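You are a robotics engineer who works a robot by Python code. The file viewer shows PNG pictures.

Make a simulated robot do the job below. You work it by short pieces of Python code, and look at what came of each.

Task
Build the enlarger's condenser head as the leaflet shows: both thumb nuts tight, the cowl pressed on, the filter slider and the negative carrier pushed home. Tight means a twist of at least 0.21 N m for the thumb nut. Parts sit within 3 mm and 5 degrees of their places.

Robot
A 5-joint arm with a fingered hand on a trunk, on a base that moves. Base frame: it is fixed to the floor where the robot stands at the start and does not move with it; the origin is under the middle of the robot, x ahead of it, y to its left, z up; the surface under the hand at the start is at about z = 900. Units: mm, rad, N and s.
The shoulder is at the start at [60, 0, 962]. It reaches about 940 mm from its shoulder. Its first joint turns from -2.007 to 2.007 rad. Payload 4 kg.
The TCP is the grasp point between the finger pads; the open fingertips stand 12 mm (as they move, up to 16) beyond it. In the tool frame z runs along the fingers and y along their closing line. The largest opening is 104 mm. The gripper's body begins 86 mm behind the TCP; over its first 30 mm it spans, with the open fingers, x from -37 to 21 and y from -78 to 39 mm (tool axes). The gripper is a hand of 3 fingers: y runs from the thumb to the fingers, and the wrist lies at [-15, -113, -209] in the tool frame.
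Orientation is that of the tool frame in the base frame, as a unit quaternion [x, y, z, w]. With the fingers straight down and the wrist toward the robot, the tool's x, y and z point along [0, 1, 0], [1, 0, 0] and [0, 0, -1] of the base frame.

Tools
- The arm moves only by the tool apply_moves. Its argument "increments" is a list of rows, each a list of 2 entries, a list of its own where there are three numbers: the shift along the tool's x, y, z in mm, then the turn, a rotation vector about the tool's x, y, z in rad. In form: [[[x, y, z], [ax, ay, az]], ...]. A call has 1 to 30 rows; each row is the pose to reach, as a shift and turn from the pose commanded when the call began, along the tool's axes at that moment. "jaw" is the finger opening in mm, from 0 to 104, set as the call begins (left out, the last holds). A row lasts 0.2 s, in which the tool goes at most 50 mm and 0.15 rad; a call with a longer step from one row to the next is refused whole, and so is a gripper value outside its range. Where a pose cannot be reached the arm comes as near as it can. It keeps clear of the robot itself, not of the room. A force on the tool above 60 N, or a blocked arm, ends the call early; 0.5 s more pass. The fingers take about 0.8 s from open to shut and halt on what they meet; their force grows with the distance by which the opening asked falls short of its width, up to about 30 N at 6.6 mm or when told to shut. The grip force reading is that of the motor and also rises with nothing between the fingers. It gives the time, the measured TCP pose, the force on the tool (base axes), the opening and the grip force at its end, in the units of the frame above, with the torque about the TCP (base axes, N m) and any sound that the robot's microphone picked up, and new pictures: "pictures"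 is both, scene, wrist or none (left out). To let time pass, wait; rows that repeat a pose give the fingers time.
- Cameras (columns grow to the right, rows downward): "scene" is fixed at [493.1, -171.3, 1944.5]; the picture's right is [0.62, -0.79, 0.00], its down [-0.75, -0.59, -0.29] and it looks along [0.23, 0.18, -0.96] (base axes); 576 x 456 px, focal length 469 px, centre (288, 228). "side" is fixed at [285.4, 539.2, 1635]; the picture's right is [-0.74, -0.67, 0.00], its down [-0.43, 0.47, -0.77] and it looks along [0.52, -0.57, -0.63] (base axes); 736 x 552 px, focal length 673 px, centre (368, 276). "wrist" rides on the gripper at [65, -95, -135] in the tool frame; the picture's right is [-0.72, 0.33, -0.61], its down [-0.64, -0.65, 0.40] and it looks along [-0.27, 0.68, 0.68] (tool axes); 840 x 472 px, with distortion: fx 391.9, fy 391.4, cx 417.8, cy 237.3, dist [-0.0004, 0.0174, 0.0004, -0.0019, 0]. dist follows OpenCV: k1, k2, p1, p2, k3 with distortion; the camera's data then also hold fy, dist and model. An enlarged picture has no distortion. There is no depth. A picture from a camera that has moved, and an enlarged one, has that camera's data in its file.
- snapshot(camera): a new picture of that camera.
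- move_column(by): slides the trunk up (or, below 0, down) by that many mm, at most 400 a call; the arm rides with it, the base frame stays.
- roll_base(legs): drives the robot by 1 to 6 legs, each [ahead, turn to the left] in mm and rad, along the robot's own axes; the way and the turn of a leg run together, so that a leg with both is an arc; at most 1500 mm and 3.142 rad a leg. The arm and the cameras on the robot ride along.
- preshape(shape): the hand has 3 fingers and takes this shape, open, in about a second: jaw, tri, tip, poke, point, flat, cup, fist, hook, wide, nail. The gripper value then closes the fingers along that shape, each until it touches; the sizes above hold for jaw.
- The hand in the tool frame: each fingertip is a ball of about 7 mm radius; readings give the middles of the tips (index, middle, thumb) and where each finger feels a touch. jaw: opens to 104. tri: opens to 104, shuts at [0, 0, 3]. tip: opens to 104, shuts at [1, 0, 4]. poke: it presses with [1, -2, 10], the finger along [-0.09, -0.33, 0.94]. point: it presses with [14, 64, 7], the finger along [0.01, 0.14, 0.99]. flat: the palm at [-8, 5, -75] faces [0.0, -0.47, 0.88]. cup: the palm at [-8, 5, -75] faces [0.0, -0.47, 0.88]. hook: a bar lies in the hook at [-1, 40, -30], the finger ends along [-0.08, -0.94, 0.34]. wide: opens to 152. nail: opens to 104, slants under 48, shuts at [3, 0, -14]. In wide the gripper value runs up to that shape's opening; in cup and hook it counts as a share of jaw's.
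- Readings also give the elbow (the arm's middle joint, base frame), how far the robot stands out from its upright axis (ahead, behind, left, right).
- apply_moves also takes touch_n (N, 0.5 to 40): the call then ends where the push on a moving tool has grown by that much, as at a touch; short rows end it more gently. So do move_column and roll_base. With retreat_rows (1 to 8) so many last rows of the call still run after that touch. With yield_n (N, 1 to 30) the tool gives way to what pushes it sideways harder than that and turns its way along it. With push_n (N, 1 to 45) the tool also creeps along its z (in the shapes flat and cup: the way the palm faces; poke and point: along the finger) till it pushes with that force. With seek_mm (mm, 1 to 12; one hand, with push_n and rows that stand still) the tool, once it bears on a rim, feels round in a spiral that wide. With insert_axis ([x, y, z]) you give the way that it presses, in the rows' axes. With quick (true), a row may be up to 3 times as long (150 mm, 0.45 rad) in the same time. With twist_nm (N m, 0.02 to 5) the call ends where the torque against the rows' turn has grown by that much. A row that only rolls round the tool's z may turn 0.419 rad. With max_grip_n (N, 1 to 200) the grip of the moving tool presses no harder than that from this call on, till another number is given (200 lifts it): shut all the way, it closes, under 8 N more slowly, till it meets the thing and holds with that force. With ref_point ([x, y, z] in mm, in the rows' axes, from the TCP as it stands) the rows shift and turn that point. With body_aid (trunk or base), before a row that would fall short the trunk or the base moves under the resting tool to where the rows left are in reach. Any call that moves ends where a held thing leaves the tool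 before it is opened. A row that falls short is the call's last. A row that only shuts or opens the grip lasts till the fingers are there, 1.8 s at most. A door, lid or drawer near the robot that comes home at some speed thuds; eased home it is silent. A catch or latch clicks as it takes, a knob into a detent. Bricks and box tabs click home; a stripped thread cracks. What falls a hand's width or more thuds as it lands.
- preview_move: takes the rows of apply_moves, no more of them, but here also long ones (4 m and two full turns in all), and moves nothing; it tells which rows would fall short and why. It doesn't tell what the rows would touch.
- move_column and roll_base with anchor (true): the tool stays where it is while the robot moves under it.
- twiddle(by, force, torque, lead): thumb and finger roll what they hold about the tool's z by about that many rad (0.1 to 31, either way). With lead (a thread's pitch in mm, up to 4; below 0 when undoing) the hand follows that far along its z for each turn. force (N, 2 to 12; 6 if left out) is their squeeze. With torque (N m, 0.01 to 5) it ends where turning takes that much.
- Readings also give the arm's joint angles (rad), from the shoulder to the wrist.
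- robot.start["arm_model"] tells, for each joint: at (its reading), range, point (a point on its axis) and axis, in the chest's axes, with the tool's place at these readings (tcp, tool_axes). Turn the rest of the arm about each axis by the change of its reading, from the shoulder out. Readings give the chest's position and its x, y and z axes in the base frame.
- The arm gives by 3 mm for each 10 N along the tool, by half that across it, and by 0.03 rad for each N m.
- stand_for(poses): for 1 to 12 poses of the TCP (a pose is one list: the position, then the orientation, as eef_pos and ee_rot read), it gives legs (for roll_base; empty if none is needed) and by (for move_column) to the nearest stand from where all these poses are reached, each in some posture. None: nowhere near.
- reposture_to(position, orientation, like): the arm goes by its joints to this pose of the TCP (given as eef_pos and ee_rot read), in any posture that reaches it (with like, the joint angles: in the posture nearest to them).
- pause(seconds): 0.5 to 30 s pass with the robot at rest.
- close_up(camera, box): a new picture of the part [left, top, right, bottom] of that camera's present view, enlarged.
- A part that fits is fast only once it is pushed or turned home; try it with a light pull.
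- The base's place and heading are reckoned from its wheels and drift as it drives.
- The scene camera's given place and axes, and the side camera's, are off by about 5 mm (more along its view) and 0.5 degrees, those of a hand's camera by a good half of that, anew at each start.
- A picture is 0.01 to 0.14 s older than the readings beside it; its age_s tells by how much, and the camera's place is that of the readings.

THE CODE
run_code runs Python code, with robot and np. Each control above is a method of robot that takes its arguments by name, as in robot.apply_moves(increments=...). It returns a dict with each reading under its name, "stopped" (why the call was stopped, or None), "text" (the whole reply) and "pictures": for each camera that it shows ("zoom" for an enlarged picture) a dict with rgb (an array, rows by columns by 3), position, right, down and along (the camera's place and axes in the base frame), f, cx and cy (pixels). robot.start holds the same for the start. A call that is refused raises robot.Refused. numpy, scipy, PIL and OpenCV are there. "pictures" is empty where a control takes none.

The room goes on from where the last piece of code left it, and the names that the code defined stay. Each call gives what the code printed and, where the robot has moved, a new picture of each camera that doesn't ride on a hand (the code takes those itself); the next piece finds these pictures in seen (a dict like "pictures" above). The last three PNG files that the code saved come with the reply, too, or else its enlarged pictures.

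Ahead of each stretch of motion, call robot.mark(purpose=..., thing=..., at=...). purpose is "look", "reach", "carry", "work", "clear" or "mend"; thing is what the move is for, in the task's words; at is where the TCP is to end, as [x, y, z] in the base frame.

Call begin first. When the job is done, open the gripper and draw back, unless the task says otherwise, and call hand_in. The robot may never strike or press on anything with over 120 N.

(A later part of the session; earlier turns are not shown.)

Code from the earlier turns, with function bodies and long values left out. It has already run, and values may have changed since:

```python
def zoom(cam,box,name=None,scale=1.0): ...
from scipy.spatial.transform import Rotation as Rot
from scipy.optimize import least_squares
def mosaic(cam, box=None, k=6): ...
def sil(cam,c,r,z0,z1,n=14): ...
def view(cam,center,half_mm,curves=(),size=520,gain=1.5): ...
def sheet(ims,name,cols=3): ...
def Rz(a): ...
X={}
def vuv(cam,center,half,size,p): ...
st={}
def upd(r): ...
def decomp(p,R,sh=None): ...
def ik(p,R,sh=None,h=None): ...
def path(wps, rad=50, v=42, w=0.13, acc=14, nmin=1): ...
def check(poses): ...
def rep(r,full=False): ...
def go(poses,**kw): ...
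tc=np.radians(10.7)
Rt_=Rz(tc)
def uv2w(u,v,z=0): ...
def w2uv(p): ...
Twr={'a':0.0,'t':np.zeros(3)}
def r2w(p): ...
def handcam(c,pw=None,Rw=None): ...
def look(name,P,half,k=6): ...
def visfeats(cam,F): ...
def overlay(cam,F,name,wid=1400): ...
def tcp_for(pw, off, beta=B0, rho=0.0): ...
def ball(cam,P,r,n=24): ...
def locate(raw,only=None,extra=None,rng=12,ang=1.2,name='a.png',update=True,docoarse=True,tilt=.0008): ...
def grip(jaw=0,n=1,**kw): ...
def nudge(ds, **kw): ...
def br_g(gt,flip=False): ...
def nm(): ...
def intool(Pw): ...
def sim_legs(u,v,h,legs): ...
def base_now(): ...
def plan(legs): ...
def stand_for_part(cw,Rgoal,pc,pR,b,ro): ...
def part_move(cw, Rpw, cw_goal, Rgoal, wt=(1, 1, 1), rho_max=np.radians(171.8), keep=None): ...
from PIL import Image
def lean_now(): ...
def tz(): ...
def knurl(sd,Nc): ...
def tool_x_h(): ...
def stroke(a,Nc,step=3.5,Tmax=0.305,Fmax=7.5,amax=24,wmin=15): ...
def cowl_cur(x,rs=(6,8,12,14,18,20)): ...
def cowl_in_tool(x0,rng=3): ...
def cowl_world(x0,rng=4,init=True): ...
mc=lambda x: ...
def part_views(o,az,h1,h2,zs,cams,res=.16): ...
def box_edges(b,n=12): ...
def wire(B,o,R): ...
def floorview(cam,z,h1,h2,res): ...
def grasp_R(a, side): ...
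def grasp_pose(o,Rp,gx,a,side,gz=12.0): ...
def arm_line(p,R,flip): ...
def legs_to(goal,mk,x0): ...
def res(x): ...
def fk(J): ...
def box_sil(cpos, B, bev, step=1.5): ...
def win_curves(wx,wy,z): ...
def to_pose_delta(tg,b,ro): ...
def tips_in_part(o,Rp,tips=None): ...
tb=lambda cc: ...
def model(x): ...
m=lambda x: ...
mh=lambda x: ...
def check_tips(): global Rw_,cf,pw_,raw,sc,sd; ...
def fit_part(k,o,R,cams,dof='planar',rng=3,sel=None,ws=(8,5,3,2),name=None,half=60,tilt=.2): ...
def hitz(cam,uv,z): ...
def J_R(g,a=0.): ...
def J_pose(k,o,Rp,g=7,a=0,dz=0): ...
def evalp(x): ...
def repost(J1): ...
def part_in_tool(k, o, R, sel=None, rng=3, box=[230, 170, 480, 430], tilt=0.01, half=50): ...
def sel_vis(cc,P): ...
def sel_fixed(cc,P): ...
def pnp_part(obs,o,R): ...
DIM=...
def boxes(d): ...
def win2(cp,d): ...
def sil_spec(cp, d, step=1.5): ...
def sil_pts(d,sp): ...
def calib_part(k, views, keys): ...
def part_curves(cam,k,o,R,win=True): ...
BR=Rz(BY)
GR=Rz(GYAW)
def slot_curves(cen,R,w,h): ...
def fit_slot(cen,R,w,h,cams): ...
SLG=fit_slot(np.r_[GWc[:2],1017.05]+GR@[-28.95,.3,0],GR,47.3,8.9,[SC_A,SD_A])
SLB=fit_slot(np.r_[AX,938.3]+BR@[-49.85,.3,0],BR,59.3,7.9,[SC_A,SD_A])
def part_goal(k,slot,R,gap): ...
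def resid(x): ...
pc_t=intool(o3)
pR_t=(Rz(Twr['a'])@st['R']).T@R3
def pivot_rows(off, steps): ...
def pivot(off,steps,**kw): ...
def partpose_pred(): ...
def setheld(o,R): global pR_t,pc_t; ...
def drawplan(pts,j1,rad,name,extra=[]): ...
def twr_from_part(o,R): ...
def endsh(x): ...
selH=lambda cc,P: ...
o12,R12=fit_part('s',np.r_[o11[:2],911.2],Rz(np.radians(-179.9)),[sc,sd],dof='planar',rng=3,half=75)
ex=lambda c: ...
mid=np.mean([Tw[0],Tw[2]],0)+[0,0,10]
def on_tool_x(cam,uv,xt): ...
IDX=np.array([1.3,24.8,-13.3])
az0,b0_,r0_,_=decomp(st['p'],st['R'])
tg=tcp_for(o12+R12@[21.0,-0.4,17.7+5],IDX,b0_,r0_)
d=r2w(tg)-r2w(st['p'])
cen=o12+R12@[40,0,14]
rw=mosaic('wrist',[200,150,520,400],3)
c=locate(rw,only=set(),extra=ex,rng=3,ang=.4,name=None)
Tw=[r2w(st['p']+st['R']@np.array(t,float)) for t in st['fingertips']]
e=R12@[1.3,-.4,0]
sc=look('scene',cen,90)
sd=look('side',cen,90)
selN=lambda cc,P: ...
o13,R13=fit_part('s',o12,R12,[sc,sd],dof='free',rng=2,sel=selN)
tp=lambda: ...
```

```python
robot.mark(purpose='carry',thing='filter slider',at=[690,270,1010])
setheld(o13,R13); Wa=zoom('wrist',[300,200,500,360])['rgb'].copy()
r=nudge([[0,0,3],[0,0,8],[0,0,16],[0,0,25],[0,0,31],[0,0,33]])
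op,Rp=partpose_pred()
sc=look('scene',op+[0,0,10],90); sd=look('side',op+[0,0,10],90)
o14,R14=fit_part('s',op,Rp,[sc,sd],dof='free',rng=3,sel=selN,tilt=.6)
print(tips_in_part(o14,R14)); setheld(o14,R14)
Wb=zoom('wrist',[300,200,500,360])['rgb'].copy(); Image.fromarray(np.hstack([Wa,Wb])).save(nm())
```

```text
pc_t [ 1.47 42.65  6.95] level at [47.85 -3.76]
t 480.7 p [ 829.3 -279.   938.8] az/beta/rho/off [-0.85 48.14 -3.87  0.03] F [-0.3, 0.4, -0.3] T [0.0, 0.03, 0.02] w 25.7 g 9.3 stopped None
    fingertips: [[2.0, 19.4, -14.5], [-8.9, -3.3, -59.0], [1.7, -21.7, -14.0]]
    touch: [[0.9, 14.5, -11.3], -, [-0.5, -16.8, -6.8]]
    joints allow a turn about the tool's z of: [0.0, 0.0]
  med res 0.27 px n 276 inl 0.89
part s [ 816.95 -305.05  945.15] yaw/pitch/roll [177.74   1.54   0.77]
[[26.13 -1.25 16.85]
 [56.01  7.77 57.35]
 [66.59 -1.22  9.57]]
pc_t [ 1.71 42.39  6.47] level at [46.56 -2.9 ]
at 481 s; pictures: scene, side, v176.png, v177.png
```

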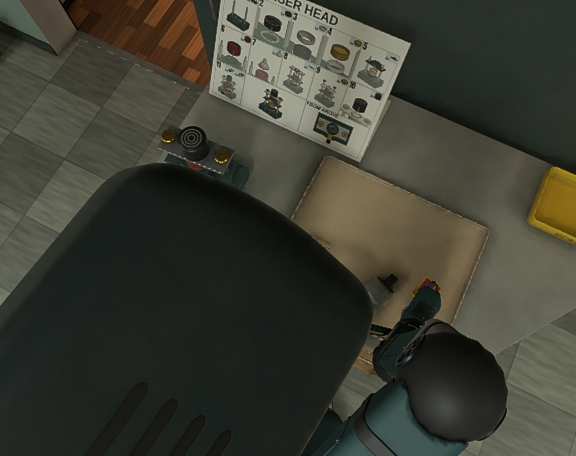

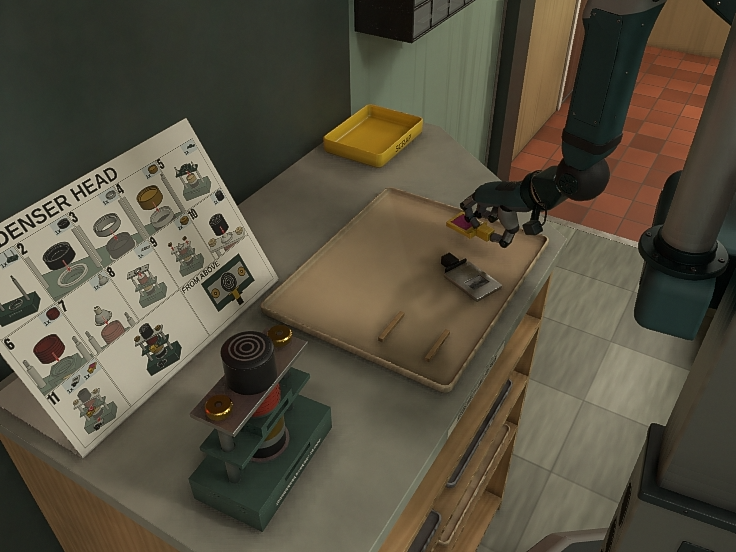

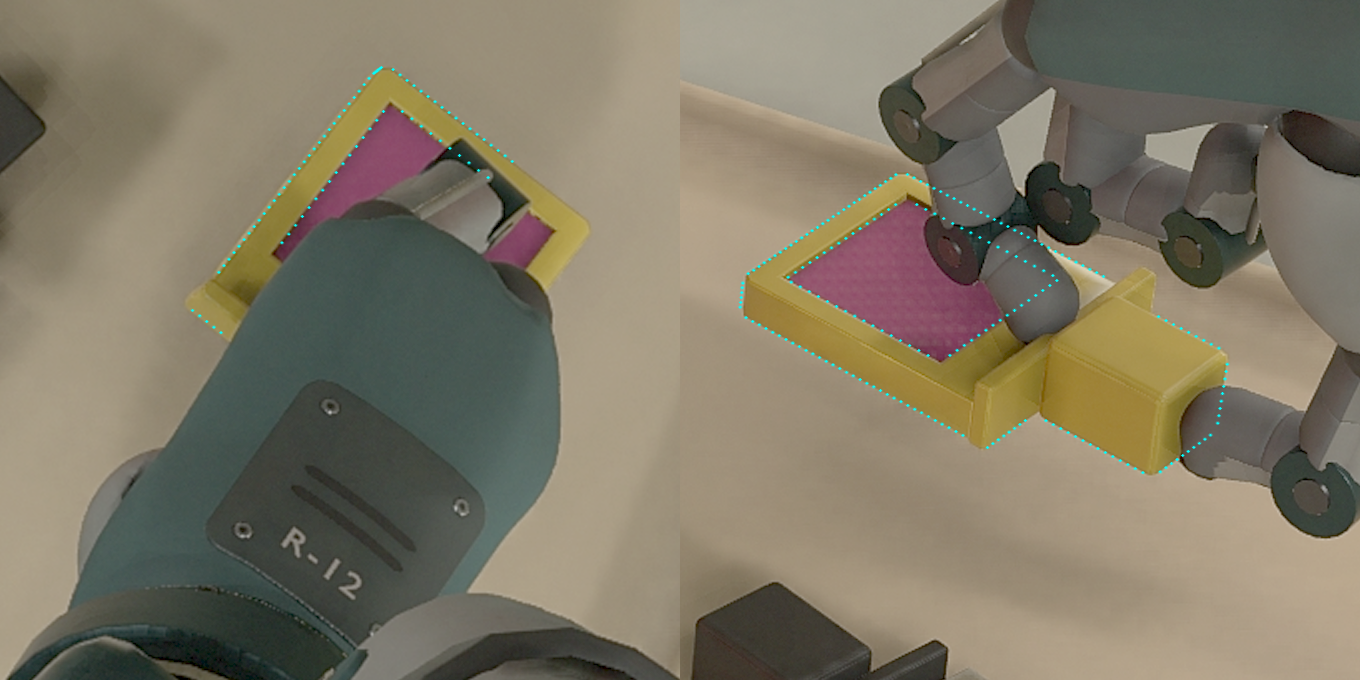

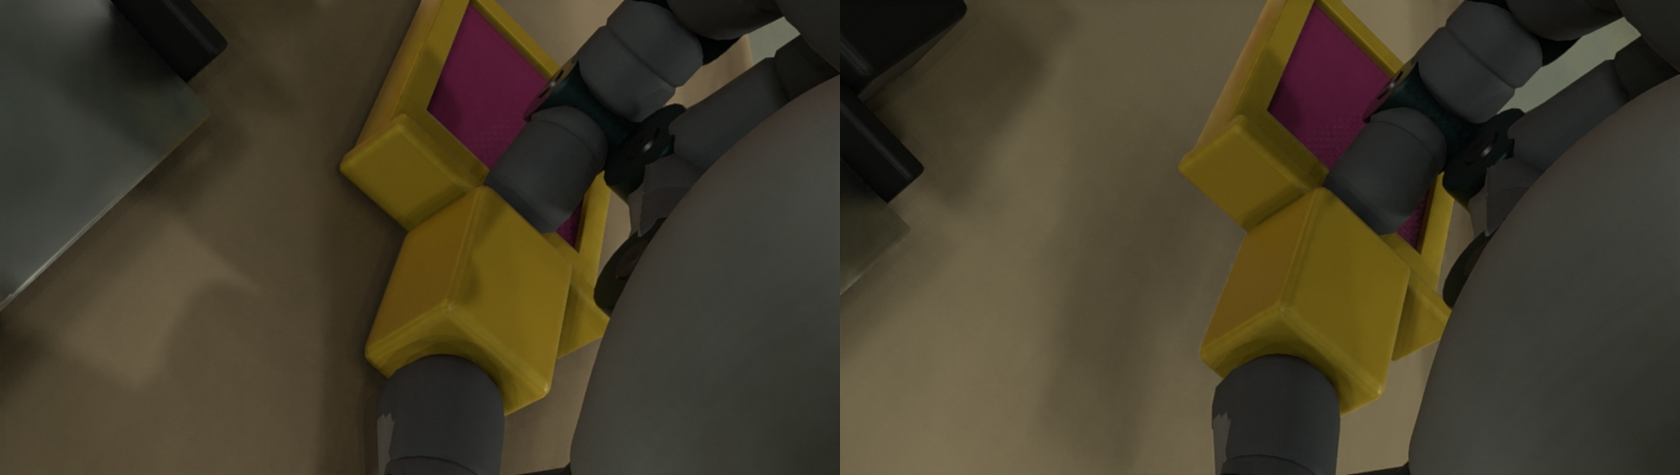

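```python
b_s,ro_s=br_g(pR_t@[0,0,-1.]); print(np.degrees([b_s,ro_s]))
og,Rg_=part_goal('s',SLG,GR,-5); p,R,w,az=stand_for_part(og,Rg_,pc_t,pR_t,b_s,ro_s); wu=w2uv(w); a_=az-tc; print('wrist',wu,'az',np.degrees(a_))
u0,v0,h0=base_now(); print(u0,v0,np.degrees(h0))
def endsh(x):
    e=sim_legs(u0,v0,h0,[[x[0],x[1]]])[-1]; return e[:2]+60*np.array([np.cos(e[2]),np.sin(e[2])]),e[2]
def ride(pt_uv,e):
    q=Rz(-h0)[:2,:2]@(np.asarray(pt_uv)[:2]-[u0,v0]); return e[:2]+Rz(e[2])[:2,:2]@q
for U in (130,140,150):
    shg=np.array([U,wu[1]-(wu[0]-U)*np.tan(a_)])
    x=least_squares(lambda x:endsh(x)[0]-shg,[-350,.1]).x; Lb=[[round(float(x[0]),1),round(float(x[1]),4)]]; print(shg,Lb); pts=plan(Lb)
    print('  nose/rear at end',[ride(w2uv(o14+R14@[xx,0,0]),pts[-1]).round(0) for xx in (-23,59)])
    print('  nose path',np.array([ride(w2uv(o14+R14@[-23,-23,0]),e) for e in pts[27::3]]).round(0).tolist())
x=X['base']; print('base corners',[w2uv(x[:3]+Rz(x[3])@[sx*x[4]/2,sy*x[5]/2,0]).round(0) for sx in(-1,1) for sy in (-1,1)],x)
```

```text
[46.56 -2.9 ]
wrist [ 527.18   76.91 1200.  ] az 2.4206949159616786
225.47228364945198 -257.840462477301 -83.38278411054164
[130.    60.12] [[-393.4, 0.4294]]
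end [ 98.9  111.46] -58.8 shoulder [130.    60.15] gap 27
  nose/rear at end [array([675., 157.]), array([595., 140.])]
  nose path [[729.0, 1.0], [717.0, 46.0], [703.0, 91.0], [688.0, 135.0], [671.0, 179.0]]
[140.    60.55] [[-390.6, 0.3585]]
end [112.61 113.92] -62.8 shoulder [140.    60.53] gap 27
  nose/rear at end [array([691., 118.]), array([610., 108.])]
  nose path [[735.0, -28.0], [725.0, 15.0], [714.0, 57.0], [701.0, 99.0], [688.0, 141.0]]
[150.    60.97] [[-388.2, 0.2862]]
end [126.54 116.17] -67.0 shoulder [150.    60.95] gap 27
  nose/rear at end [array([704.,  79.]), array([622.,  74.])]
  nose path [[740.0, -57.0], [732.0, -17.0], [723.0, 23.0], [713.0, 63.0], [702.0, 102.0]]
base corners [array([719.,  17., 949.]), array([705., 185., 949.]), array([818.,  25., 949.]), array([803., 194., 949.])] [ 728.55  244.86  949.36    0.27   99.03  169.4    32.84    4.12   59.81    6.98 1083.26    2.94 1062.8 ]
at 481 s; pictures: none, as the robot has not moved
```

```python
U=150; shg=np.array([U,wu[1]-(wu[0]-U)*np.tan(a_)])
x=least_squares(lambda x:endsh(x)[0]-shg,[-350,.1]).x; Lb=[[round(float(x[0]),1),round(float(x[1]),4)]]; pts=plan(Lb)
sh_e,h_e=endsh(x)
og,Rg_=part_goal('s',SLG,GR,54); og[2]=963; p,R,w,az=stand_for_part(og,Rg_,pc_t,pR_t,b_s,ro_s)
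J,dd,off=ik(p,R,sh=uv2w(*sh_e,r2w(st['sh'])[2]),h=h_e+tc); print(J,np.degrees(J[0]),dd,np.degrees(off))
pe,Re=fk(J); print(pe-st['p'])
P=path([np.r_[pe,b_s,ro_s]],v=16,acc=6); assert check(P)
Rt=Rz(Twr['a'])@Re; on=r2w(pe)+Rt@pc_t; Rn=Rt@pR_t
npth=np.array([ride(w2uv(on+Rn@[-23,-23,0]),e) for e in pts[27::3]]); print(npth.round(0).tolist())
assert (npth[npth[:,1]>-5,0]<704).all()
r=go(P)
if r['stopped'] is None and st['gripper_width']>23.5:
    r=upd(robot.roll_base(legs=Lb)); rep(r); print(base_now())
op,Rp=partpose_pred(); print(w2uv(op))
sc=look('scene',op+[20,0,20],130); sd=look('side',op+[20,0,20],130)
Wc=zoom('wrist',[300,200,500,360])['rgb'].copy(); Image.fromarray(np.hstack([Wb,Wc])).save(nm())
sheet([view(c,op+Rp@[0,0,6],100,[Q for Q in visfeats(c,part_curves(c,'s',op,Rp))],680,2.0) for c in (sc,sd)],nm(),2)
```

```text
end [126.54 116.17] -67.0 shoulder [150.    60.95] gap 27
[-1.2   0.85  2.29 -0.81 -0.06] -68.8990466083471 355.9239633439601 0.3695722429925634
[-24.19  16.08  18.92]
rows 4 ok jmin [-1.2   0.85  2.21 -0.82 -0.06] jmax [-1.17  0.92  2.29 -0.81 -0.05] dmax 378
[[716.0, -37.0], [708.0, 2.0], [698.0, 41.0], [688.0, 80.0], [677.0, 119.0]]
Traceback (most recent call last):
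  File "code199", line 10, in <module>
    assert (npth[npth[:,1]>-5,0]<704).all()
           ~~~~~~~~~~~~~~~~~~~~~~~~~~~~~~^^
AssertionError
at 481 s; pictures: none, as the robot has not moved
```

```python
r=go(P)
if r['stopped'] is None and st['gripper_width']>23.5:
    r=upd(robot.roll_base(legs=Lb)); rep(r); print(base_now())
op,Rp=partpose_pred(); print(w2uv(op))
sc=look('scene',op+[20,0,20],130); sd=look('side',op+[20,0,20],130)
Wc=zoom('wrist',[300,200,500,360])['rgb'].copy(); Image.fromarray(np.hstack([Wb,Wc])).save(nm())
sheet([view(c,op+Rp@[0,0,6],100,[Q for Q in visfeats(c,part_curves(c,'s',op,Rp))],680,2.0) for c in (sc,sd)],nm(),2)
```

```text
t 481.9 p [ 806.4 -261.4  957.1] az/beta/rho/off [ 1.12 46.56 -2.44  0.1 ] F [-0.8, -0.5, -1.0] T [0.04, 0.01, -0.02] w 25.7 g 10.3 stopped None
    fingertips: [[2.0, 19.4, -14.5], [-8.9, -3.3, -59.0], [1.7, -21.7, -14.0]]
    touch: [[0.4, 14.7, -11.2], -, [-0.9, -16.3, -7.3]]
    joints allow a turn about the tool's z of: [0.0, 0.0]
t 484.4 p [596.1 216.2 956.2] az/beta/rho/off [17.67 46.57 -2.89  0.15] F [0.8, -0.5, 0.3] T [-0.02, 0.04, 0.02] w 25.5 g 10.0 stopped None
    fingertips: [[1.6, 19.7, -13.9], [-8.9, -3.3, -59.0], [1.1, -21.5, -13.5]]
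    touch: [[-0.3, 14.8, -10.8], -, [-1.8, -15.6, -8.3]]
(np.float64(126.71883728294993), np.float64(120.77042858466831), np.float64(-1.1653004365304929))
[654.73 101.51 961.43]
at 484 s; pictures: scene, side, v178.png, v179.png
```

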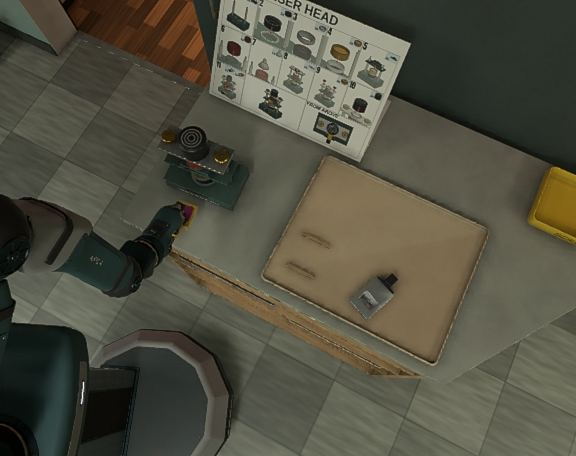

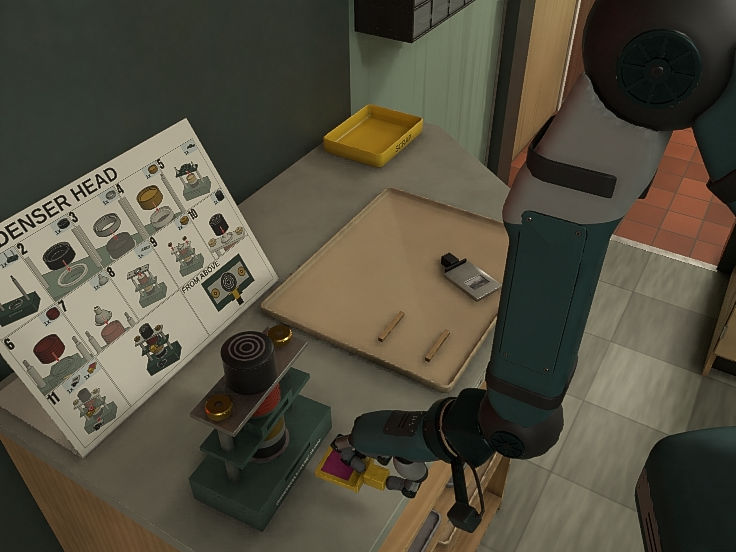

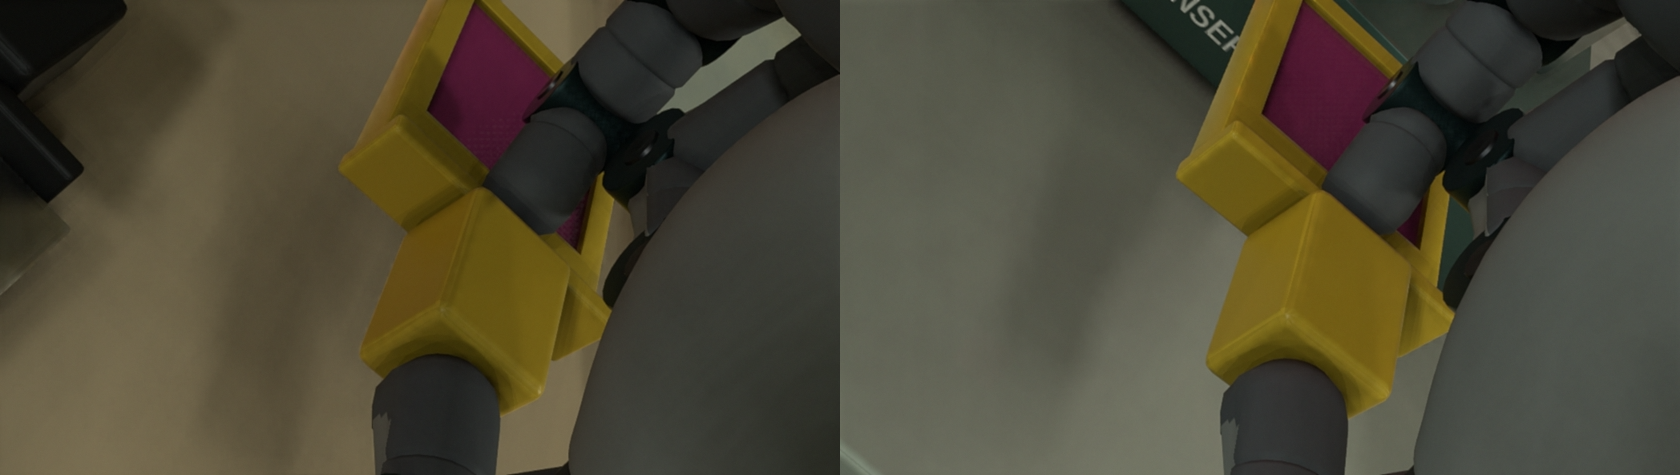

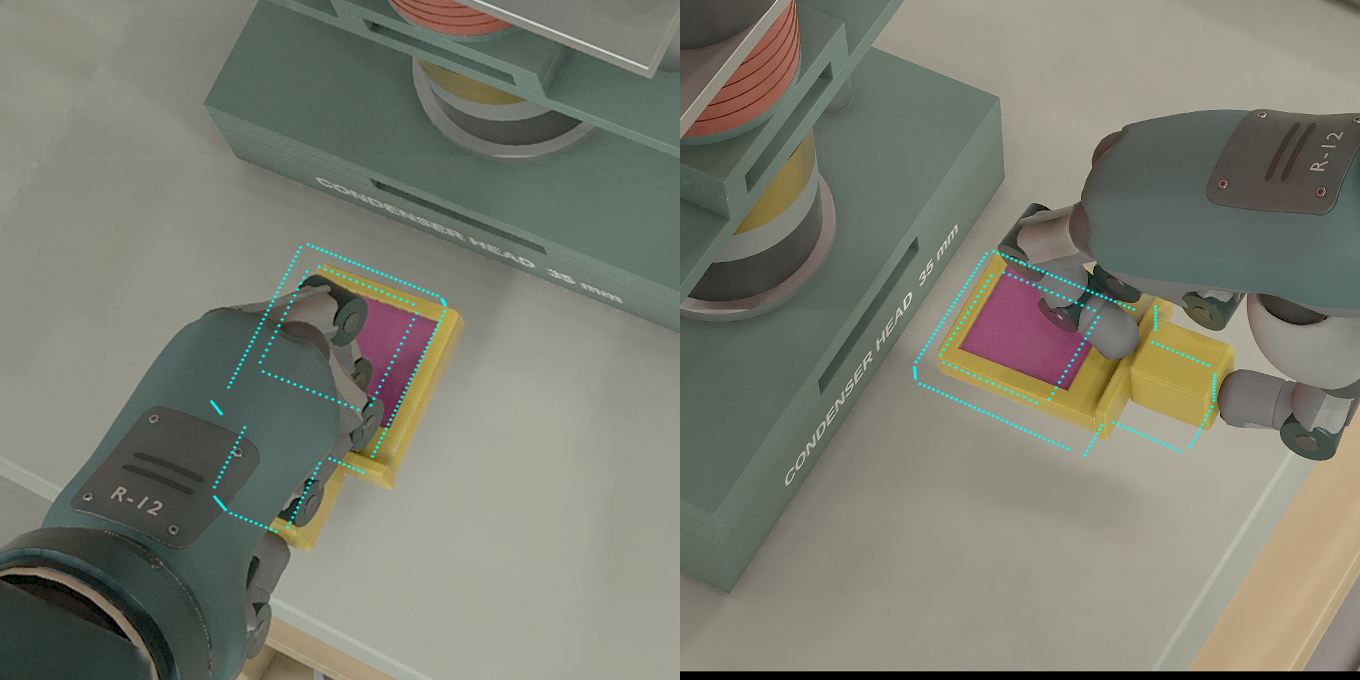

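```python
selF=lambda cc,P:((P[:,0]<-20)&(P[:,1]>-8)|(P[:,1]>12)&(P[:,0]<34)) if cc.name=='scene' else ((P[:,1]<0)|(P[:,0]<-15)|(P[:,0]>45)&(P[:,2]>12))
o15,R15=fit_part('s',op+Rt_@[-3,-7,0],Rp,[sc,sd],dof='free',rng=4,sel=selF,tilt=.6)
print('pred yaw',Rot.from_matrix(Rp).as_euler('ZYX',degrees=True),'goal yaw',15.87-180)
Told=dict(Twr); twr_from_part(o15,R15)
rw=mosaic('wrist',[0,0,560,420],3)
def stackfeats(c):
    x=X['base']; Rb=Rz(x[3]); F=slot_curves(SLB,BR,59.3,8.3)[:]
    cs=[x[:3]+Rb@[sx*x[4]/2,sy*x[5]/2,0] for sx,sy in((-1,-1),(-1,1),(1,1))]
    F+=[np.linspace(cs[0],cs[1],40)[22:-2],np.linspace(cs[1],cs[2],30)[2:-2],np.linspace(cs[1],cs[1]-[0,0,42],14)[2:-1]]
    return F
c=handcam(rw); overlay(c,visfeats(c,stackfeats(c)+slot_curves(SLG,GR,47.3,9.3)+part_curves(c,'s',o15,R15)),nm())
```

```text
med res 0.28 px n 228 inl 0.85
part s [624.18 213.06 960.21] yaw/pitch/roll [-162.52   -0.78    1.57]
pred yaw [-164.32    0.01   -0.11] goal yaw -164.13
Twr -3.050205245215942 [-23.15  14.89   3.42] shoulder uv [ 149.91   41.82 1307.69] heading -64.9731784653193
at 484 s; pictures: v180.png, v181.png
```

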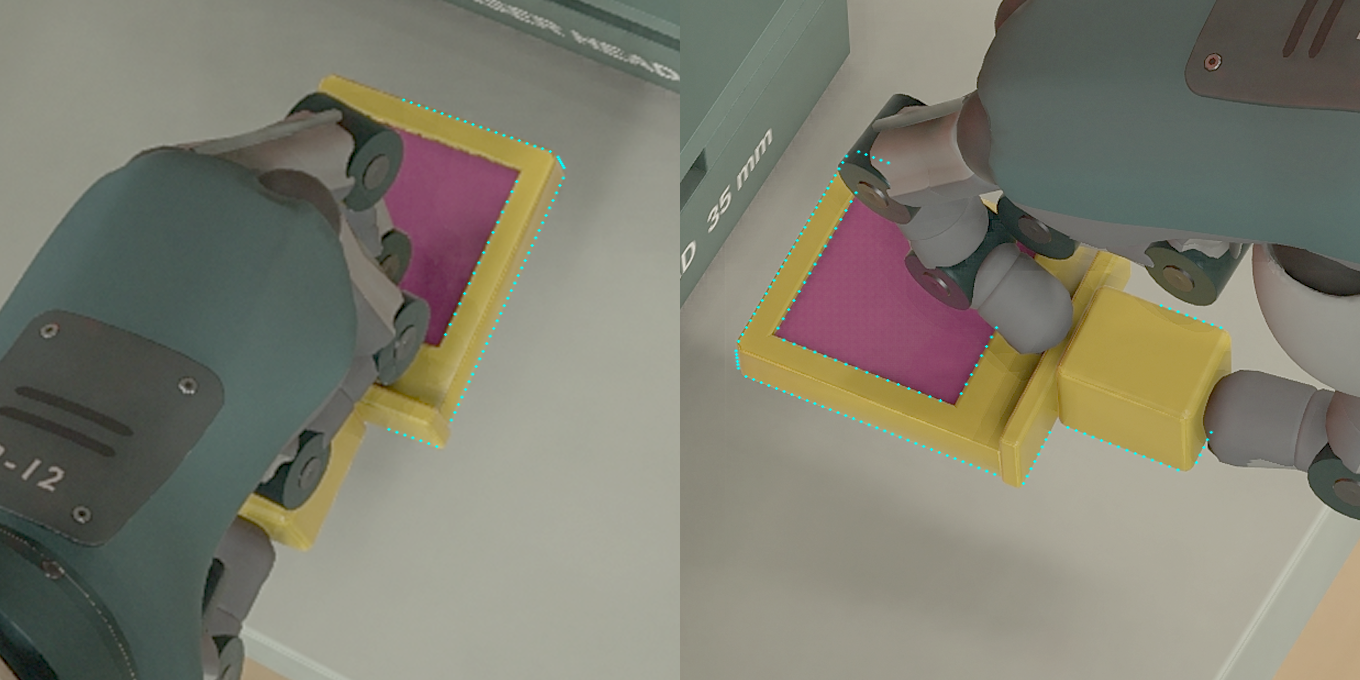

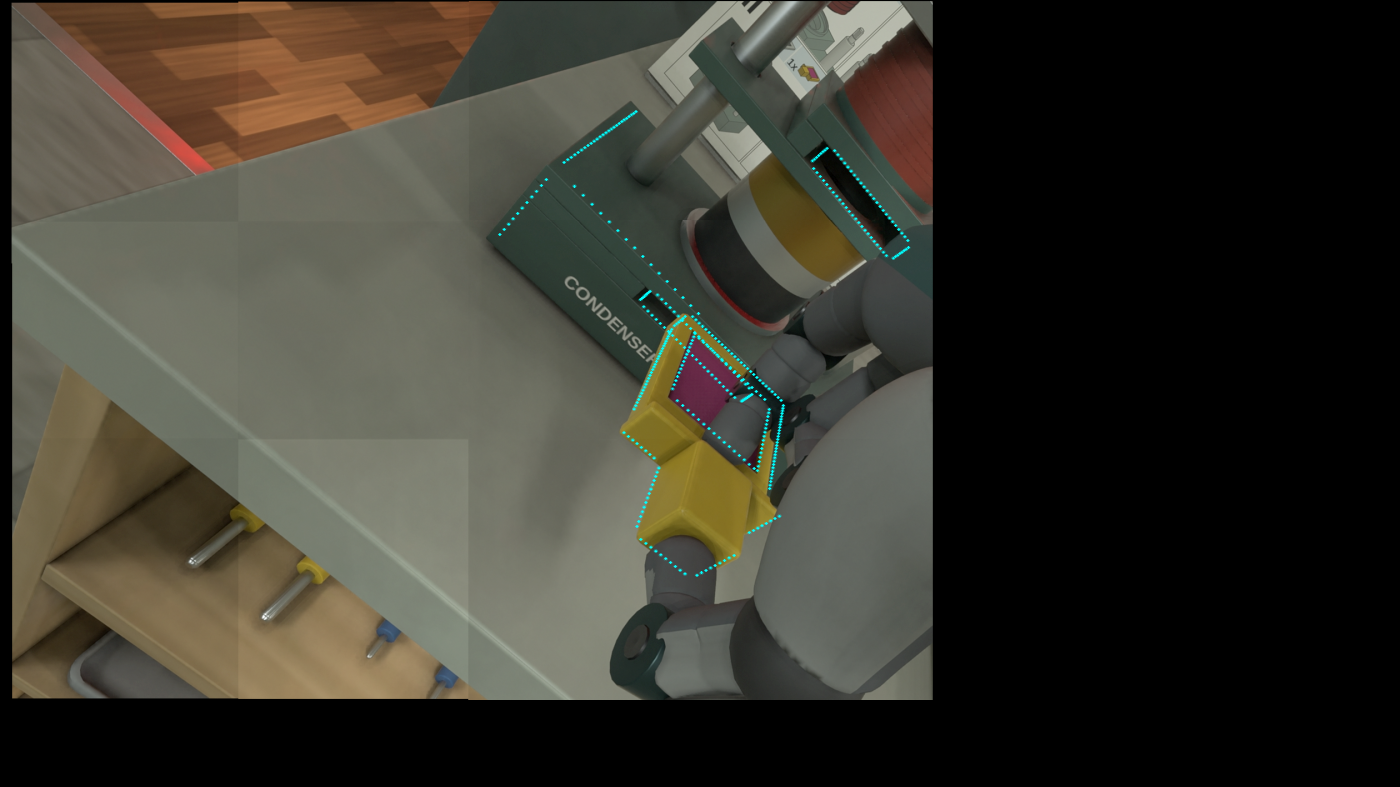

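```python
def stackfeats(c):
    x=X['base']; Rb=Rz(x[3]); sb=slot_curves(SLB,BR,59.3,8.3); F=[sb[0][-6:],sb[1][-6:],sb[2]]
    cs=[x[:3]+Rb@[sx*x[4]/2,sy*x[5]/2,0] for sx,sy in((-1,-1),(-1,1),(1,1))]
    F+=[np.linspace(cs[0],cs[1],40)[24:-2],np.linspace(cs[1],cs[2],30)[2:-2],np.linspace(cs[1],cs[1]-[0,0,42],14)[2:-1]]
    F+=sil(c,x[:3]+Rb@[0,x[8],0],x[9],x[2]+8,x[2]+45,20)
    g=slot_curves(SLG,GR,47.3,9.3); F+=[g[0][3:],g[1][3:],g[2]]
    return F
c=locate(rw,only=set(),extra=stackfeats,rng=4,ang=1.5,name=nm()); print(np.degrees(Twr['a']),w2uv(r2w(st['sh'])))
setheld(o15,R15); print(tips_in_part(o15,R15))
og,Rg_=part_goal('s',SLG,GR,8)
d=part_move(o15,R15,og,Rg_,wt=(1,1,1))
```

```text
coarse score 5.50 (median 2.88) a 1.50 d -2.0 3.0 0.0
  med res 0.23 px n 157 inl 0.96
  tool in world [584.41 199.62 959.78] minus predicted [0.8  0.56 0.16] rot world/robot deg [ 0.03  0.01 -4.75]
-4.75099160838556 [ 149.66   55.91 1307.84]
pc_t [ 2.66 41.4   6.43] level at [47.25 -0.54]
[[24.98 -0.14 16.15]
 [56.05  8.75 56.51]
 [65.44 -1.33  8.43]]
move [46.56 16.55 51.92] [0.67 2.59] left (part axes, deg) [-0.28  0.01  0.3 ]
at 484 s; pictures: v182.png
```

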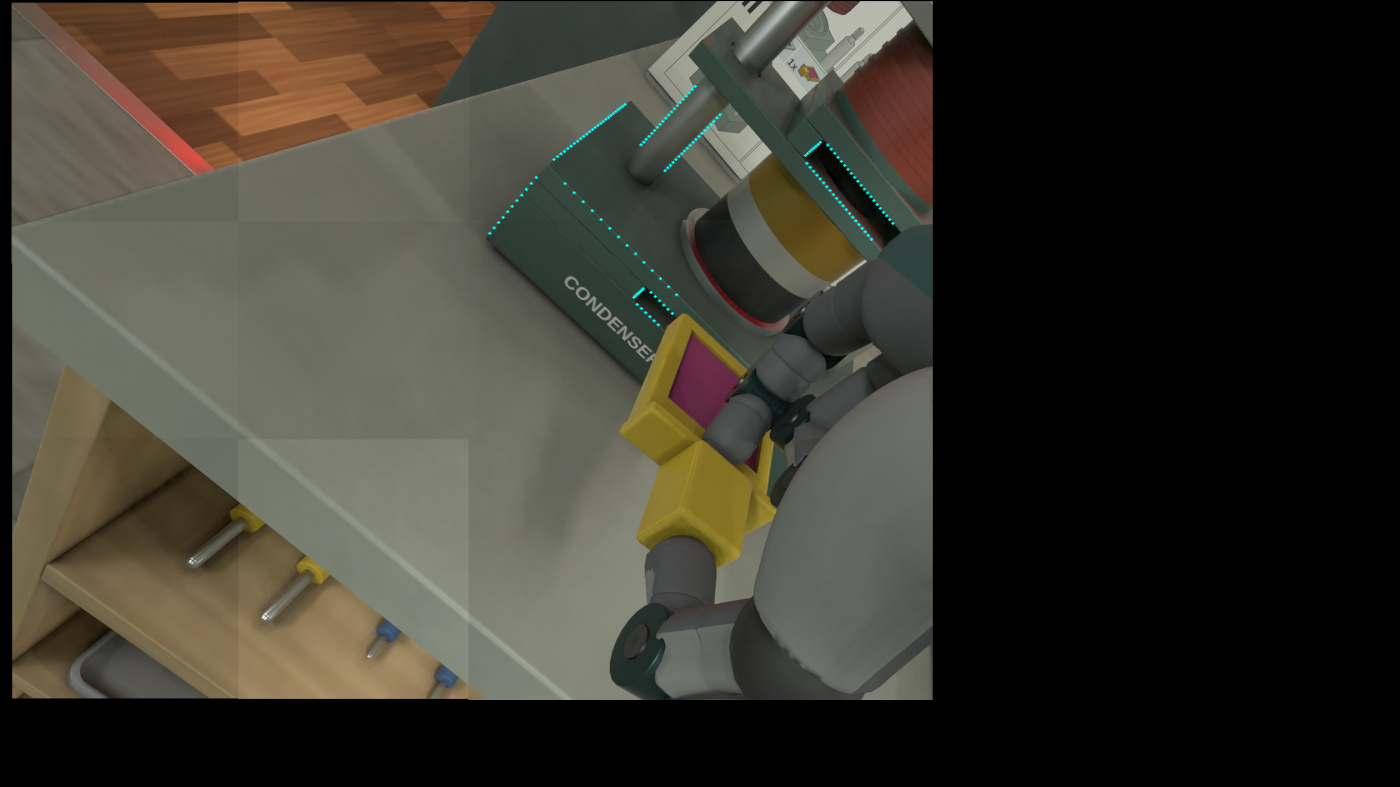

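```python
cv_=o15+R15@[22,0,6]
def joint(pl,pr):
    uvl=vuv(sd,cv_,60,680,pl); uvr=vuv(sc,cv_,60,680,pr)
    def res(x):
        P=lambda s:o15+R15@[x[0],x[1]+s*x[3],x[2]]
        return np.r_[sd.proj(P(-1))-uvl,sc.proj(P(1))-uvr,(x[3]-8)*.3]
    s=least_squares(res,[0,0,40,8]); print(s.x.round(1),s.fun.round(1)); return s.x
PIP=joint((188,193),(373,175)); DIP=joint((258,283),(394,260))
print(X['top'],X['cowlb'], X['red'])
```

```text
[ 9.8 -3.4 76.2 22.3] [ 1.1  0.5  0.6 -2.3  4.3]
[ 9.5  1.9 23.   7.2] [-0.1 -0.  -0.   0.2 -0.2]
[726.26 -54.37 925.02   0.19 149.4   57.28  59.81   4.81] [ 706.59 -135.03  910.65   28.9 ] [843.25  -0.14 944.41  28.88  29.82]
at 484 s; pictures: none, as the robot has not moved
```

```python
def joint(pl,pr,h):
    uvl=vuv(sd,cv_,60,680,pl); uvr=vuv(sc,cv_,60,680,pr)
    def res(x):
        P=lambda s:o15+R15@[x[0],x[1]+s*h,x[2]]
        return np.r_[sd.proj(P(-1))-uvl,sc.proj(P(1))-uvr]
    s=least_squares(res,[0,0,40]); print(s.x.round(1),s.fun.round(1)); return s.x
for h in (7.5,8.5,9.5): PIP=joint((188,193),(373,175),h); DIP=joint((258,283),(394,260),h)
```

```text
[-0.5 -0.2 46.5] [ 4.1  1.8  2.1 -8.2]
[ 9.7  1.9 23.7] [-0.1 -0.1 -0.1  0.3]
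[ 0.2 -0.4 48.5] [ 3.9  1.7  2.  -7.8]
[10.4  1.6 25.8] [-0.3 -0.1 -0.2  0.6]
[ 0.9 -0.7 50.5] [ 3.7  1.7  1.9 -7.4]
[11.   1.4 27.8] [-0.5 -0.2 -0.3  1. ]
at 484 s; pictures: none, as the robot has not moved
```

```python
og,Rg_=part_goal('s',SLG,GR,6)
d=part_move(o15,R15,og,Rg_,wt=(1,1,1))
robot.mark(purpose='carry',thing='filter slider',at=(st['p']+Rz(-Twr['a'])@(d[:3]+GR[:,0]*20)).round(1).tolist())
rows=[d*np.array([a,a,b,a,a]) for a,b in ((.03,.08),(.12,.25),(.28,.48),(.48,.7),(.68,.87),(.85,.97),(.96,1),(1,1),(1,1))]
r=nudge(rows)
def meas_s(sel=selF,half=50):
    global sc,sd
    op,Rp=partpose_pred(); sc=look('scene',op+[15,5,10],95); sd=look('side',op+[15,5,10],95)
    o,R=fit_part('s',op,Rp,[sc,sd],dof='free',rng=2,sel=sel,tilt=.6,half=half)
    return o,R
def slot_err(k,o,R,SL,SR):
    dd=DIM[k]; 
    for y in (-1,1):
        q=SR.T@(o+R@[dd['x0'],-y*22,dd['t']/2]-SL); print('nose corner in/left/up',(q-[0,y*22,0]).round(2))
    print('rot (roll,pitch,yaw in slot axes)',np.degrees(Rot.from_matrix(SR.T@R@Rz(np.pi)).as_rotvec()).round(2))
o16,R16=meas_s(); slot_err('s',o16,R16,SLG,GR); print(tips_in_part(o16,R16))
```

```text
move [48.49 17.09 51.92] [0.67 2.6 ] left (part axes, deg) [-0.28  0.01  0.3 ]
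t 486.6 p [ 643.3  237.6 1009.7] az/beta/rho/off [18.24 47.39 -0.29 -0.11] F [0.1, 0.1, 0.1] T [-0.03, -0.01, 0.0] w 24.9 g 9.9 stopped None
    fingertips: [[1.7, 20.3, -12.9], [-8.9, -3.3, -59.0], [1.3, -21.2, -15.3]]
    touch: [[1.6, 16.3, -10.2], -, [-1.7, -14.4, -7.6]]
    joints allow a turn about the tool's z of: [0.0, 0.0]
  med res 0.36 px n 222 inl 0.93
part s [ 674.1   228.44 1010.9 ] yaw/pitch/roll [-164.97   -2.1     1.21]
nose corner in/left/up [-5.27 -1.28 -2.21]
nose corner in/left/up [-4.66 -1.3  -3.14]
rot (roll,pitch,yaw in slot axes) [-1.2   2.11 -0.81]
[[25.42 -0.55 17.82]
 [58.69  9.9  57.55]
 [66.46 -1.29 11.2 ]]
at 487 s; pictures: scene, side, v183.png
```

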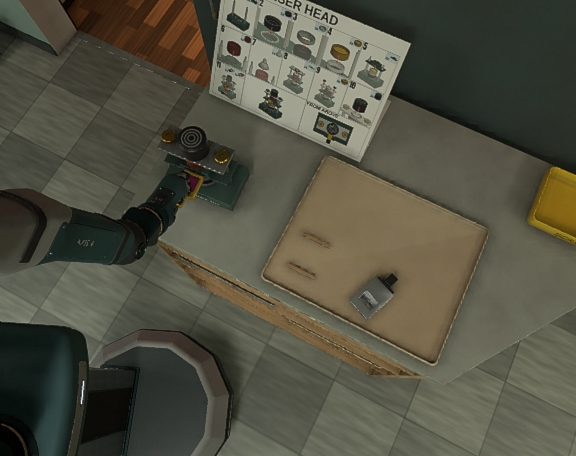

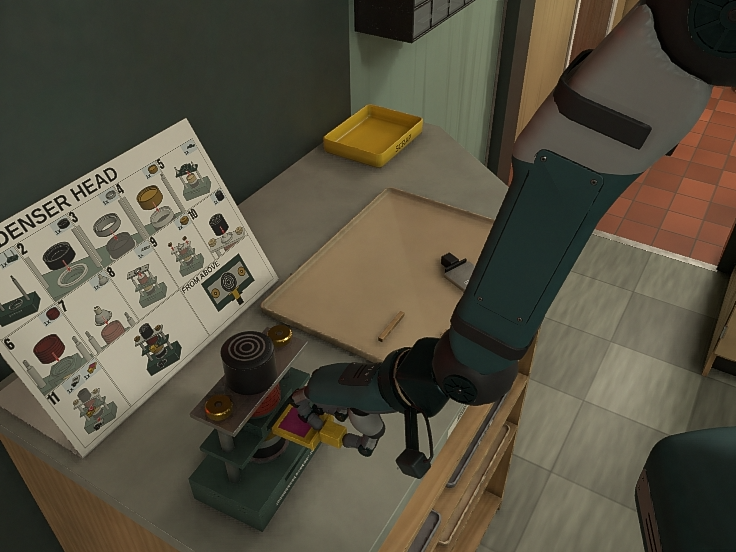

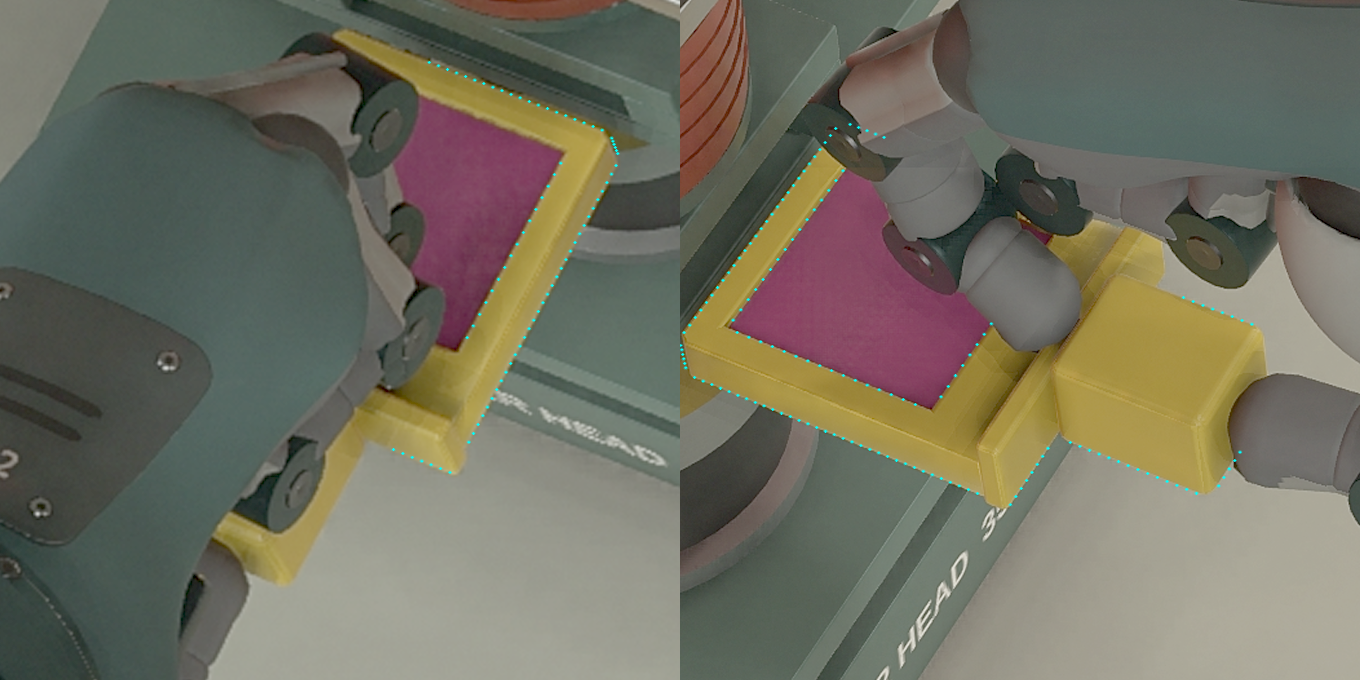

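```python
rw=mosaic('wrist',[260,90,520,400],5)
c=handcam(rw)
def stackfeats2(c):
    x=X['base']; Rb=Rz(x[3]); sb=slot_curves(SLB,BR,59.3,8.3); F=[sb[0][-8:],sb[1][-8:],sb[2]]
    cs=[x[:3]+Rb@[sx*x[4]/2,sy*x[5]/2,0] for sx,sy in((-1,-1),(-1,1),(1,1))]
    F+=[np.linspace(cs[0],cs[1],40)[22:-2],np.linspace(cs[1],cs[2],30)[2:-12],np.linspace(cs[1],cs[1]-[0,0,42],14)[2:-1]]
    F+=sil(c,x[:3]+Rb@[0,x[8],0],x[9],x[2]+8,x[2]+35,20)
    g=slot_curves(SLG,GR,47.3,9.3); F+=[g[0][10:],g[2]]
    return F
rw=mosaic('wrist',[180,70,520,400],4)
c=locate(rw,only=set(),extra=stackfeats2,rng=2,ang=.4,name=None)
cw=c
selW=lambda cc,P:selF(cc,P) if cc.name!='wrist' else (P[:,1]<-5)|((P[:,0]<-15)&(P[:,1]<5))
o17,R17=fit_part('s',o16,R16,[sc,sd,cw],dof='free',rng=0,sel=selW,tilt=.6,half=50,name='tmp.png'); slot_err('s',o17,R17,SLG,GR)
ims=[view(cc,SLG-GR[:,0]*5,38,visfeats(cc,slot_curves(SLG,GR,47.3,9.3)),680,2.2) for cc in (sc,sd,cw)]
ims.append(view(cw,o17+R17@[10,0,6],60,visfeats(cw,stackfeats2(cw)+part_curves(cw,'s',o17,R17)),680,2.2))
sheet(ims,nm(),2)
```

```text
coarse score 5.37 (median 3.35) a 0.20 d 2.0 1.0 0.0
  med res 0.18 px n 124 inl 0.92
  tool in world [ 632.59  216.95 1012.09] minus predicted [-0.64 -0.09 -1.19] rot world/robot deg [-0.03  0.   -4.72]
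  med res 0.32 px n 323 inl 0.88
part s [ 674.1   228.57 1010.75] yaw/pitch/roll [-165.02   -1.86    0.58]
nose corner in/left/up [-5.29 -1.23 -2.51]
nose corner in/left/up [-4.62 -1.24 -2.96]
rot (roll,pitch,yaw in slot axes) [-0.57  1.87 -0.88]
at 487 s; pictures: tmp.png, v184.png
```

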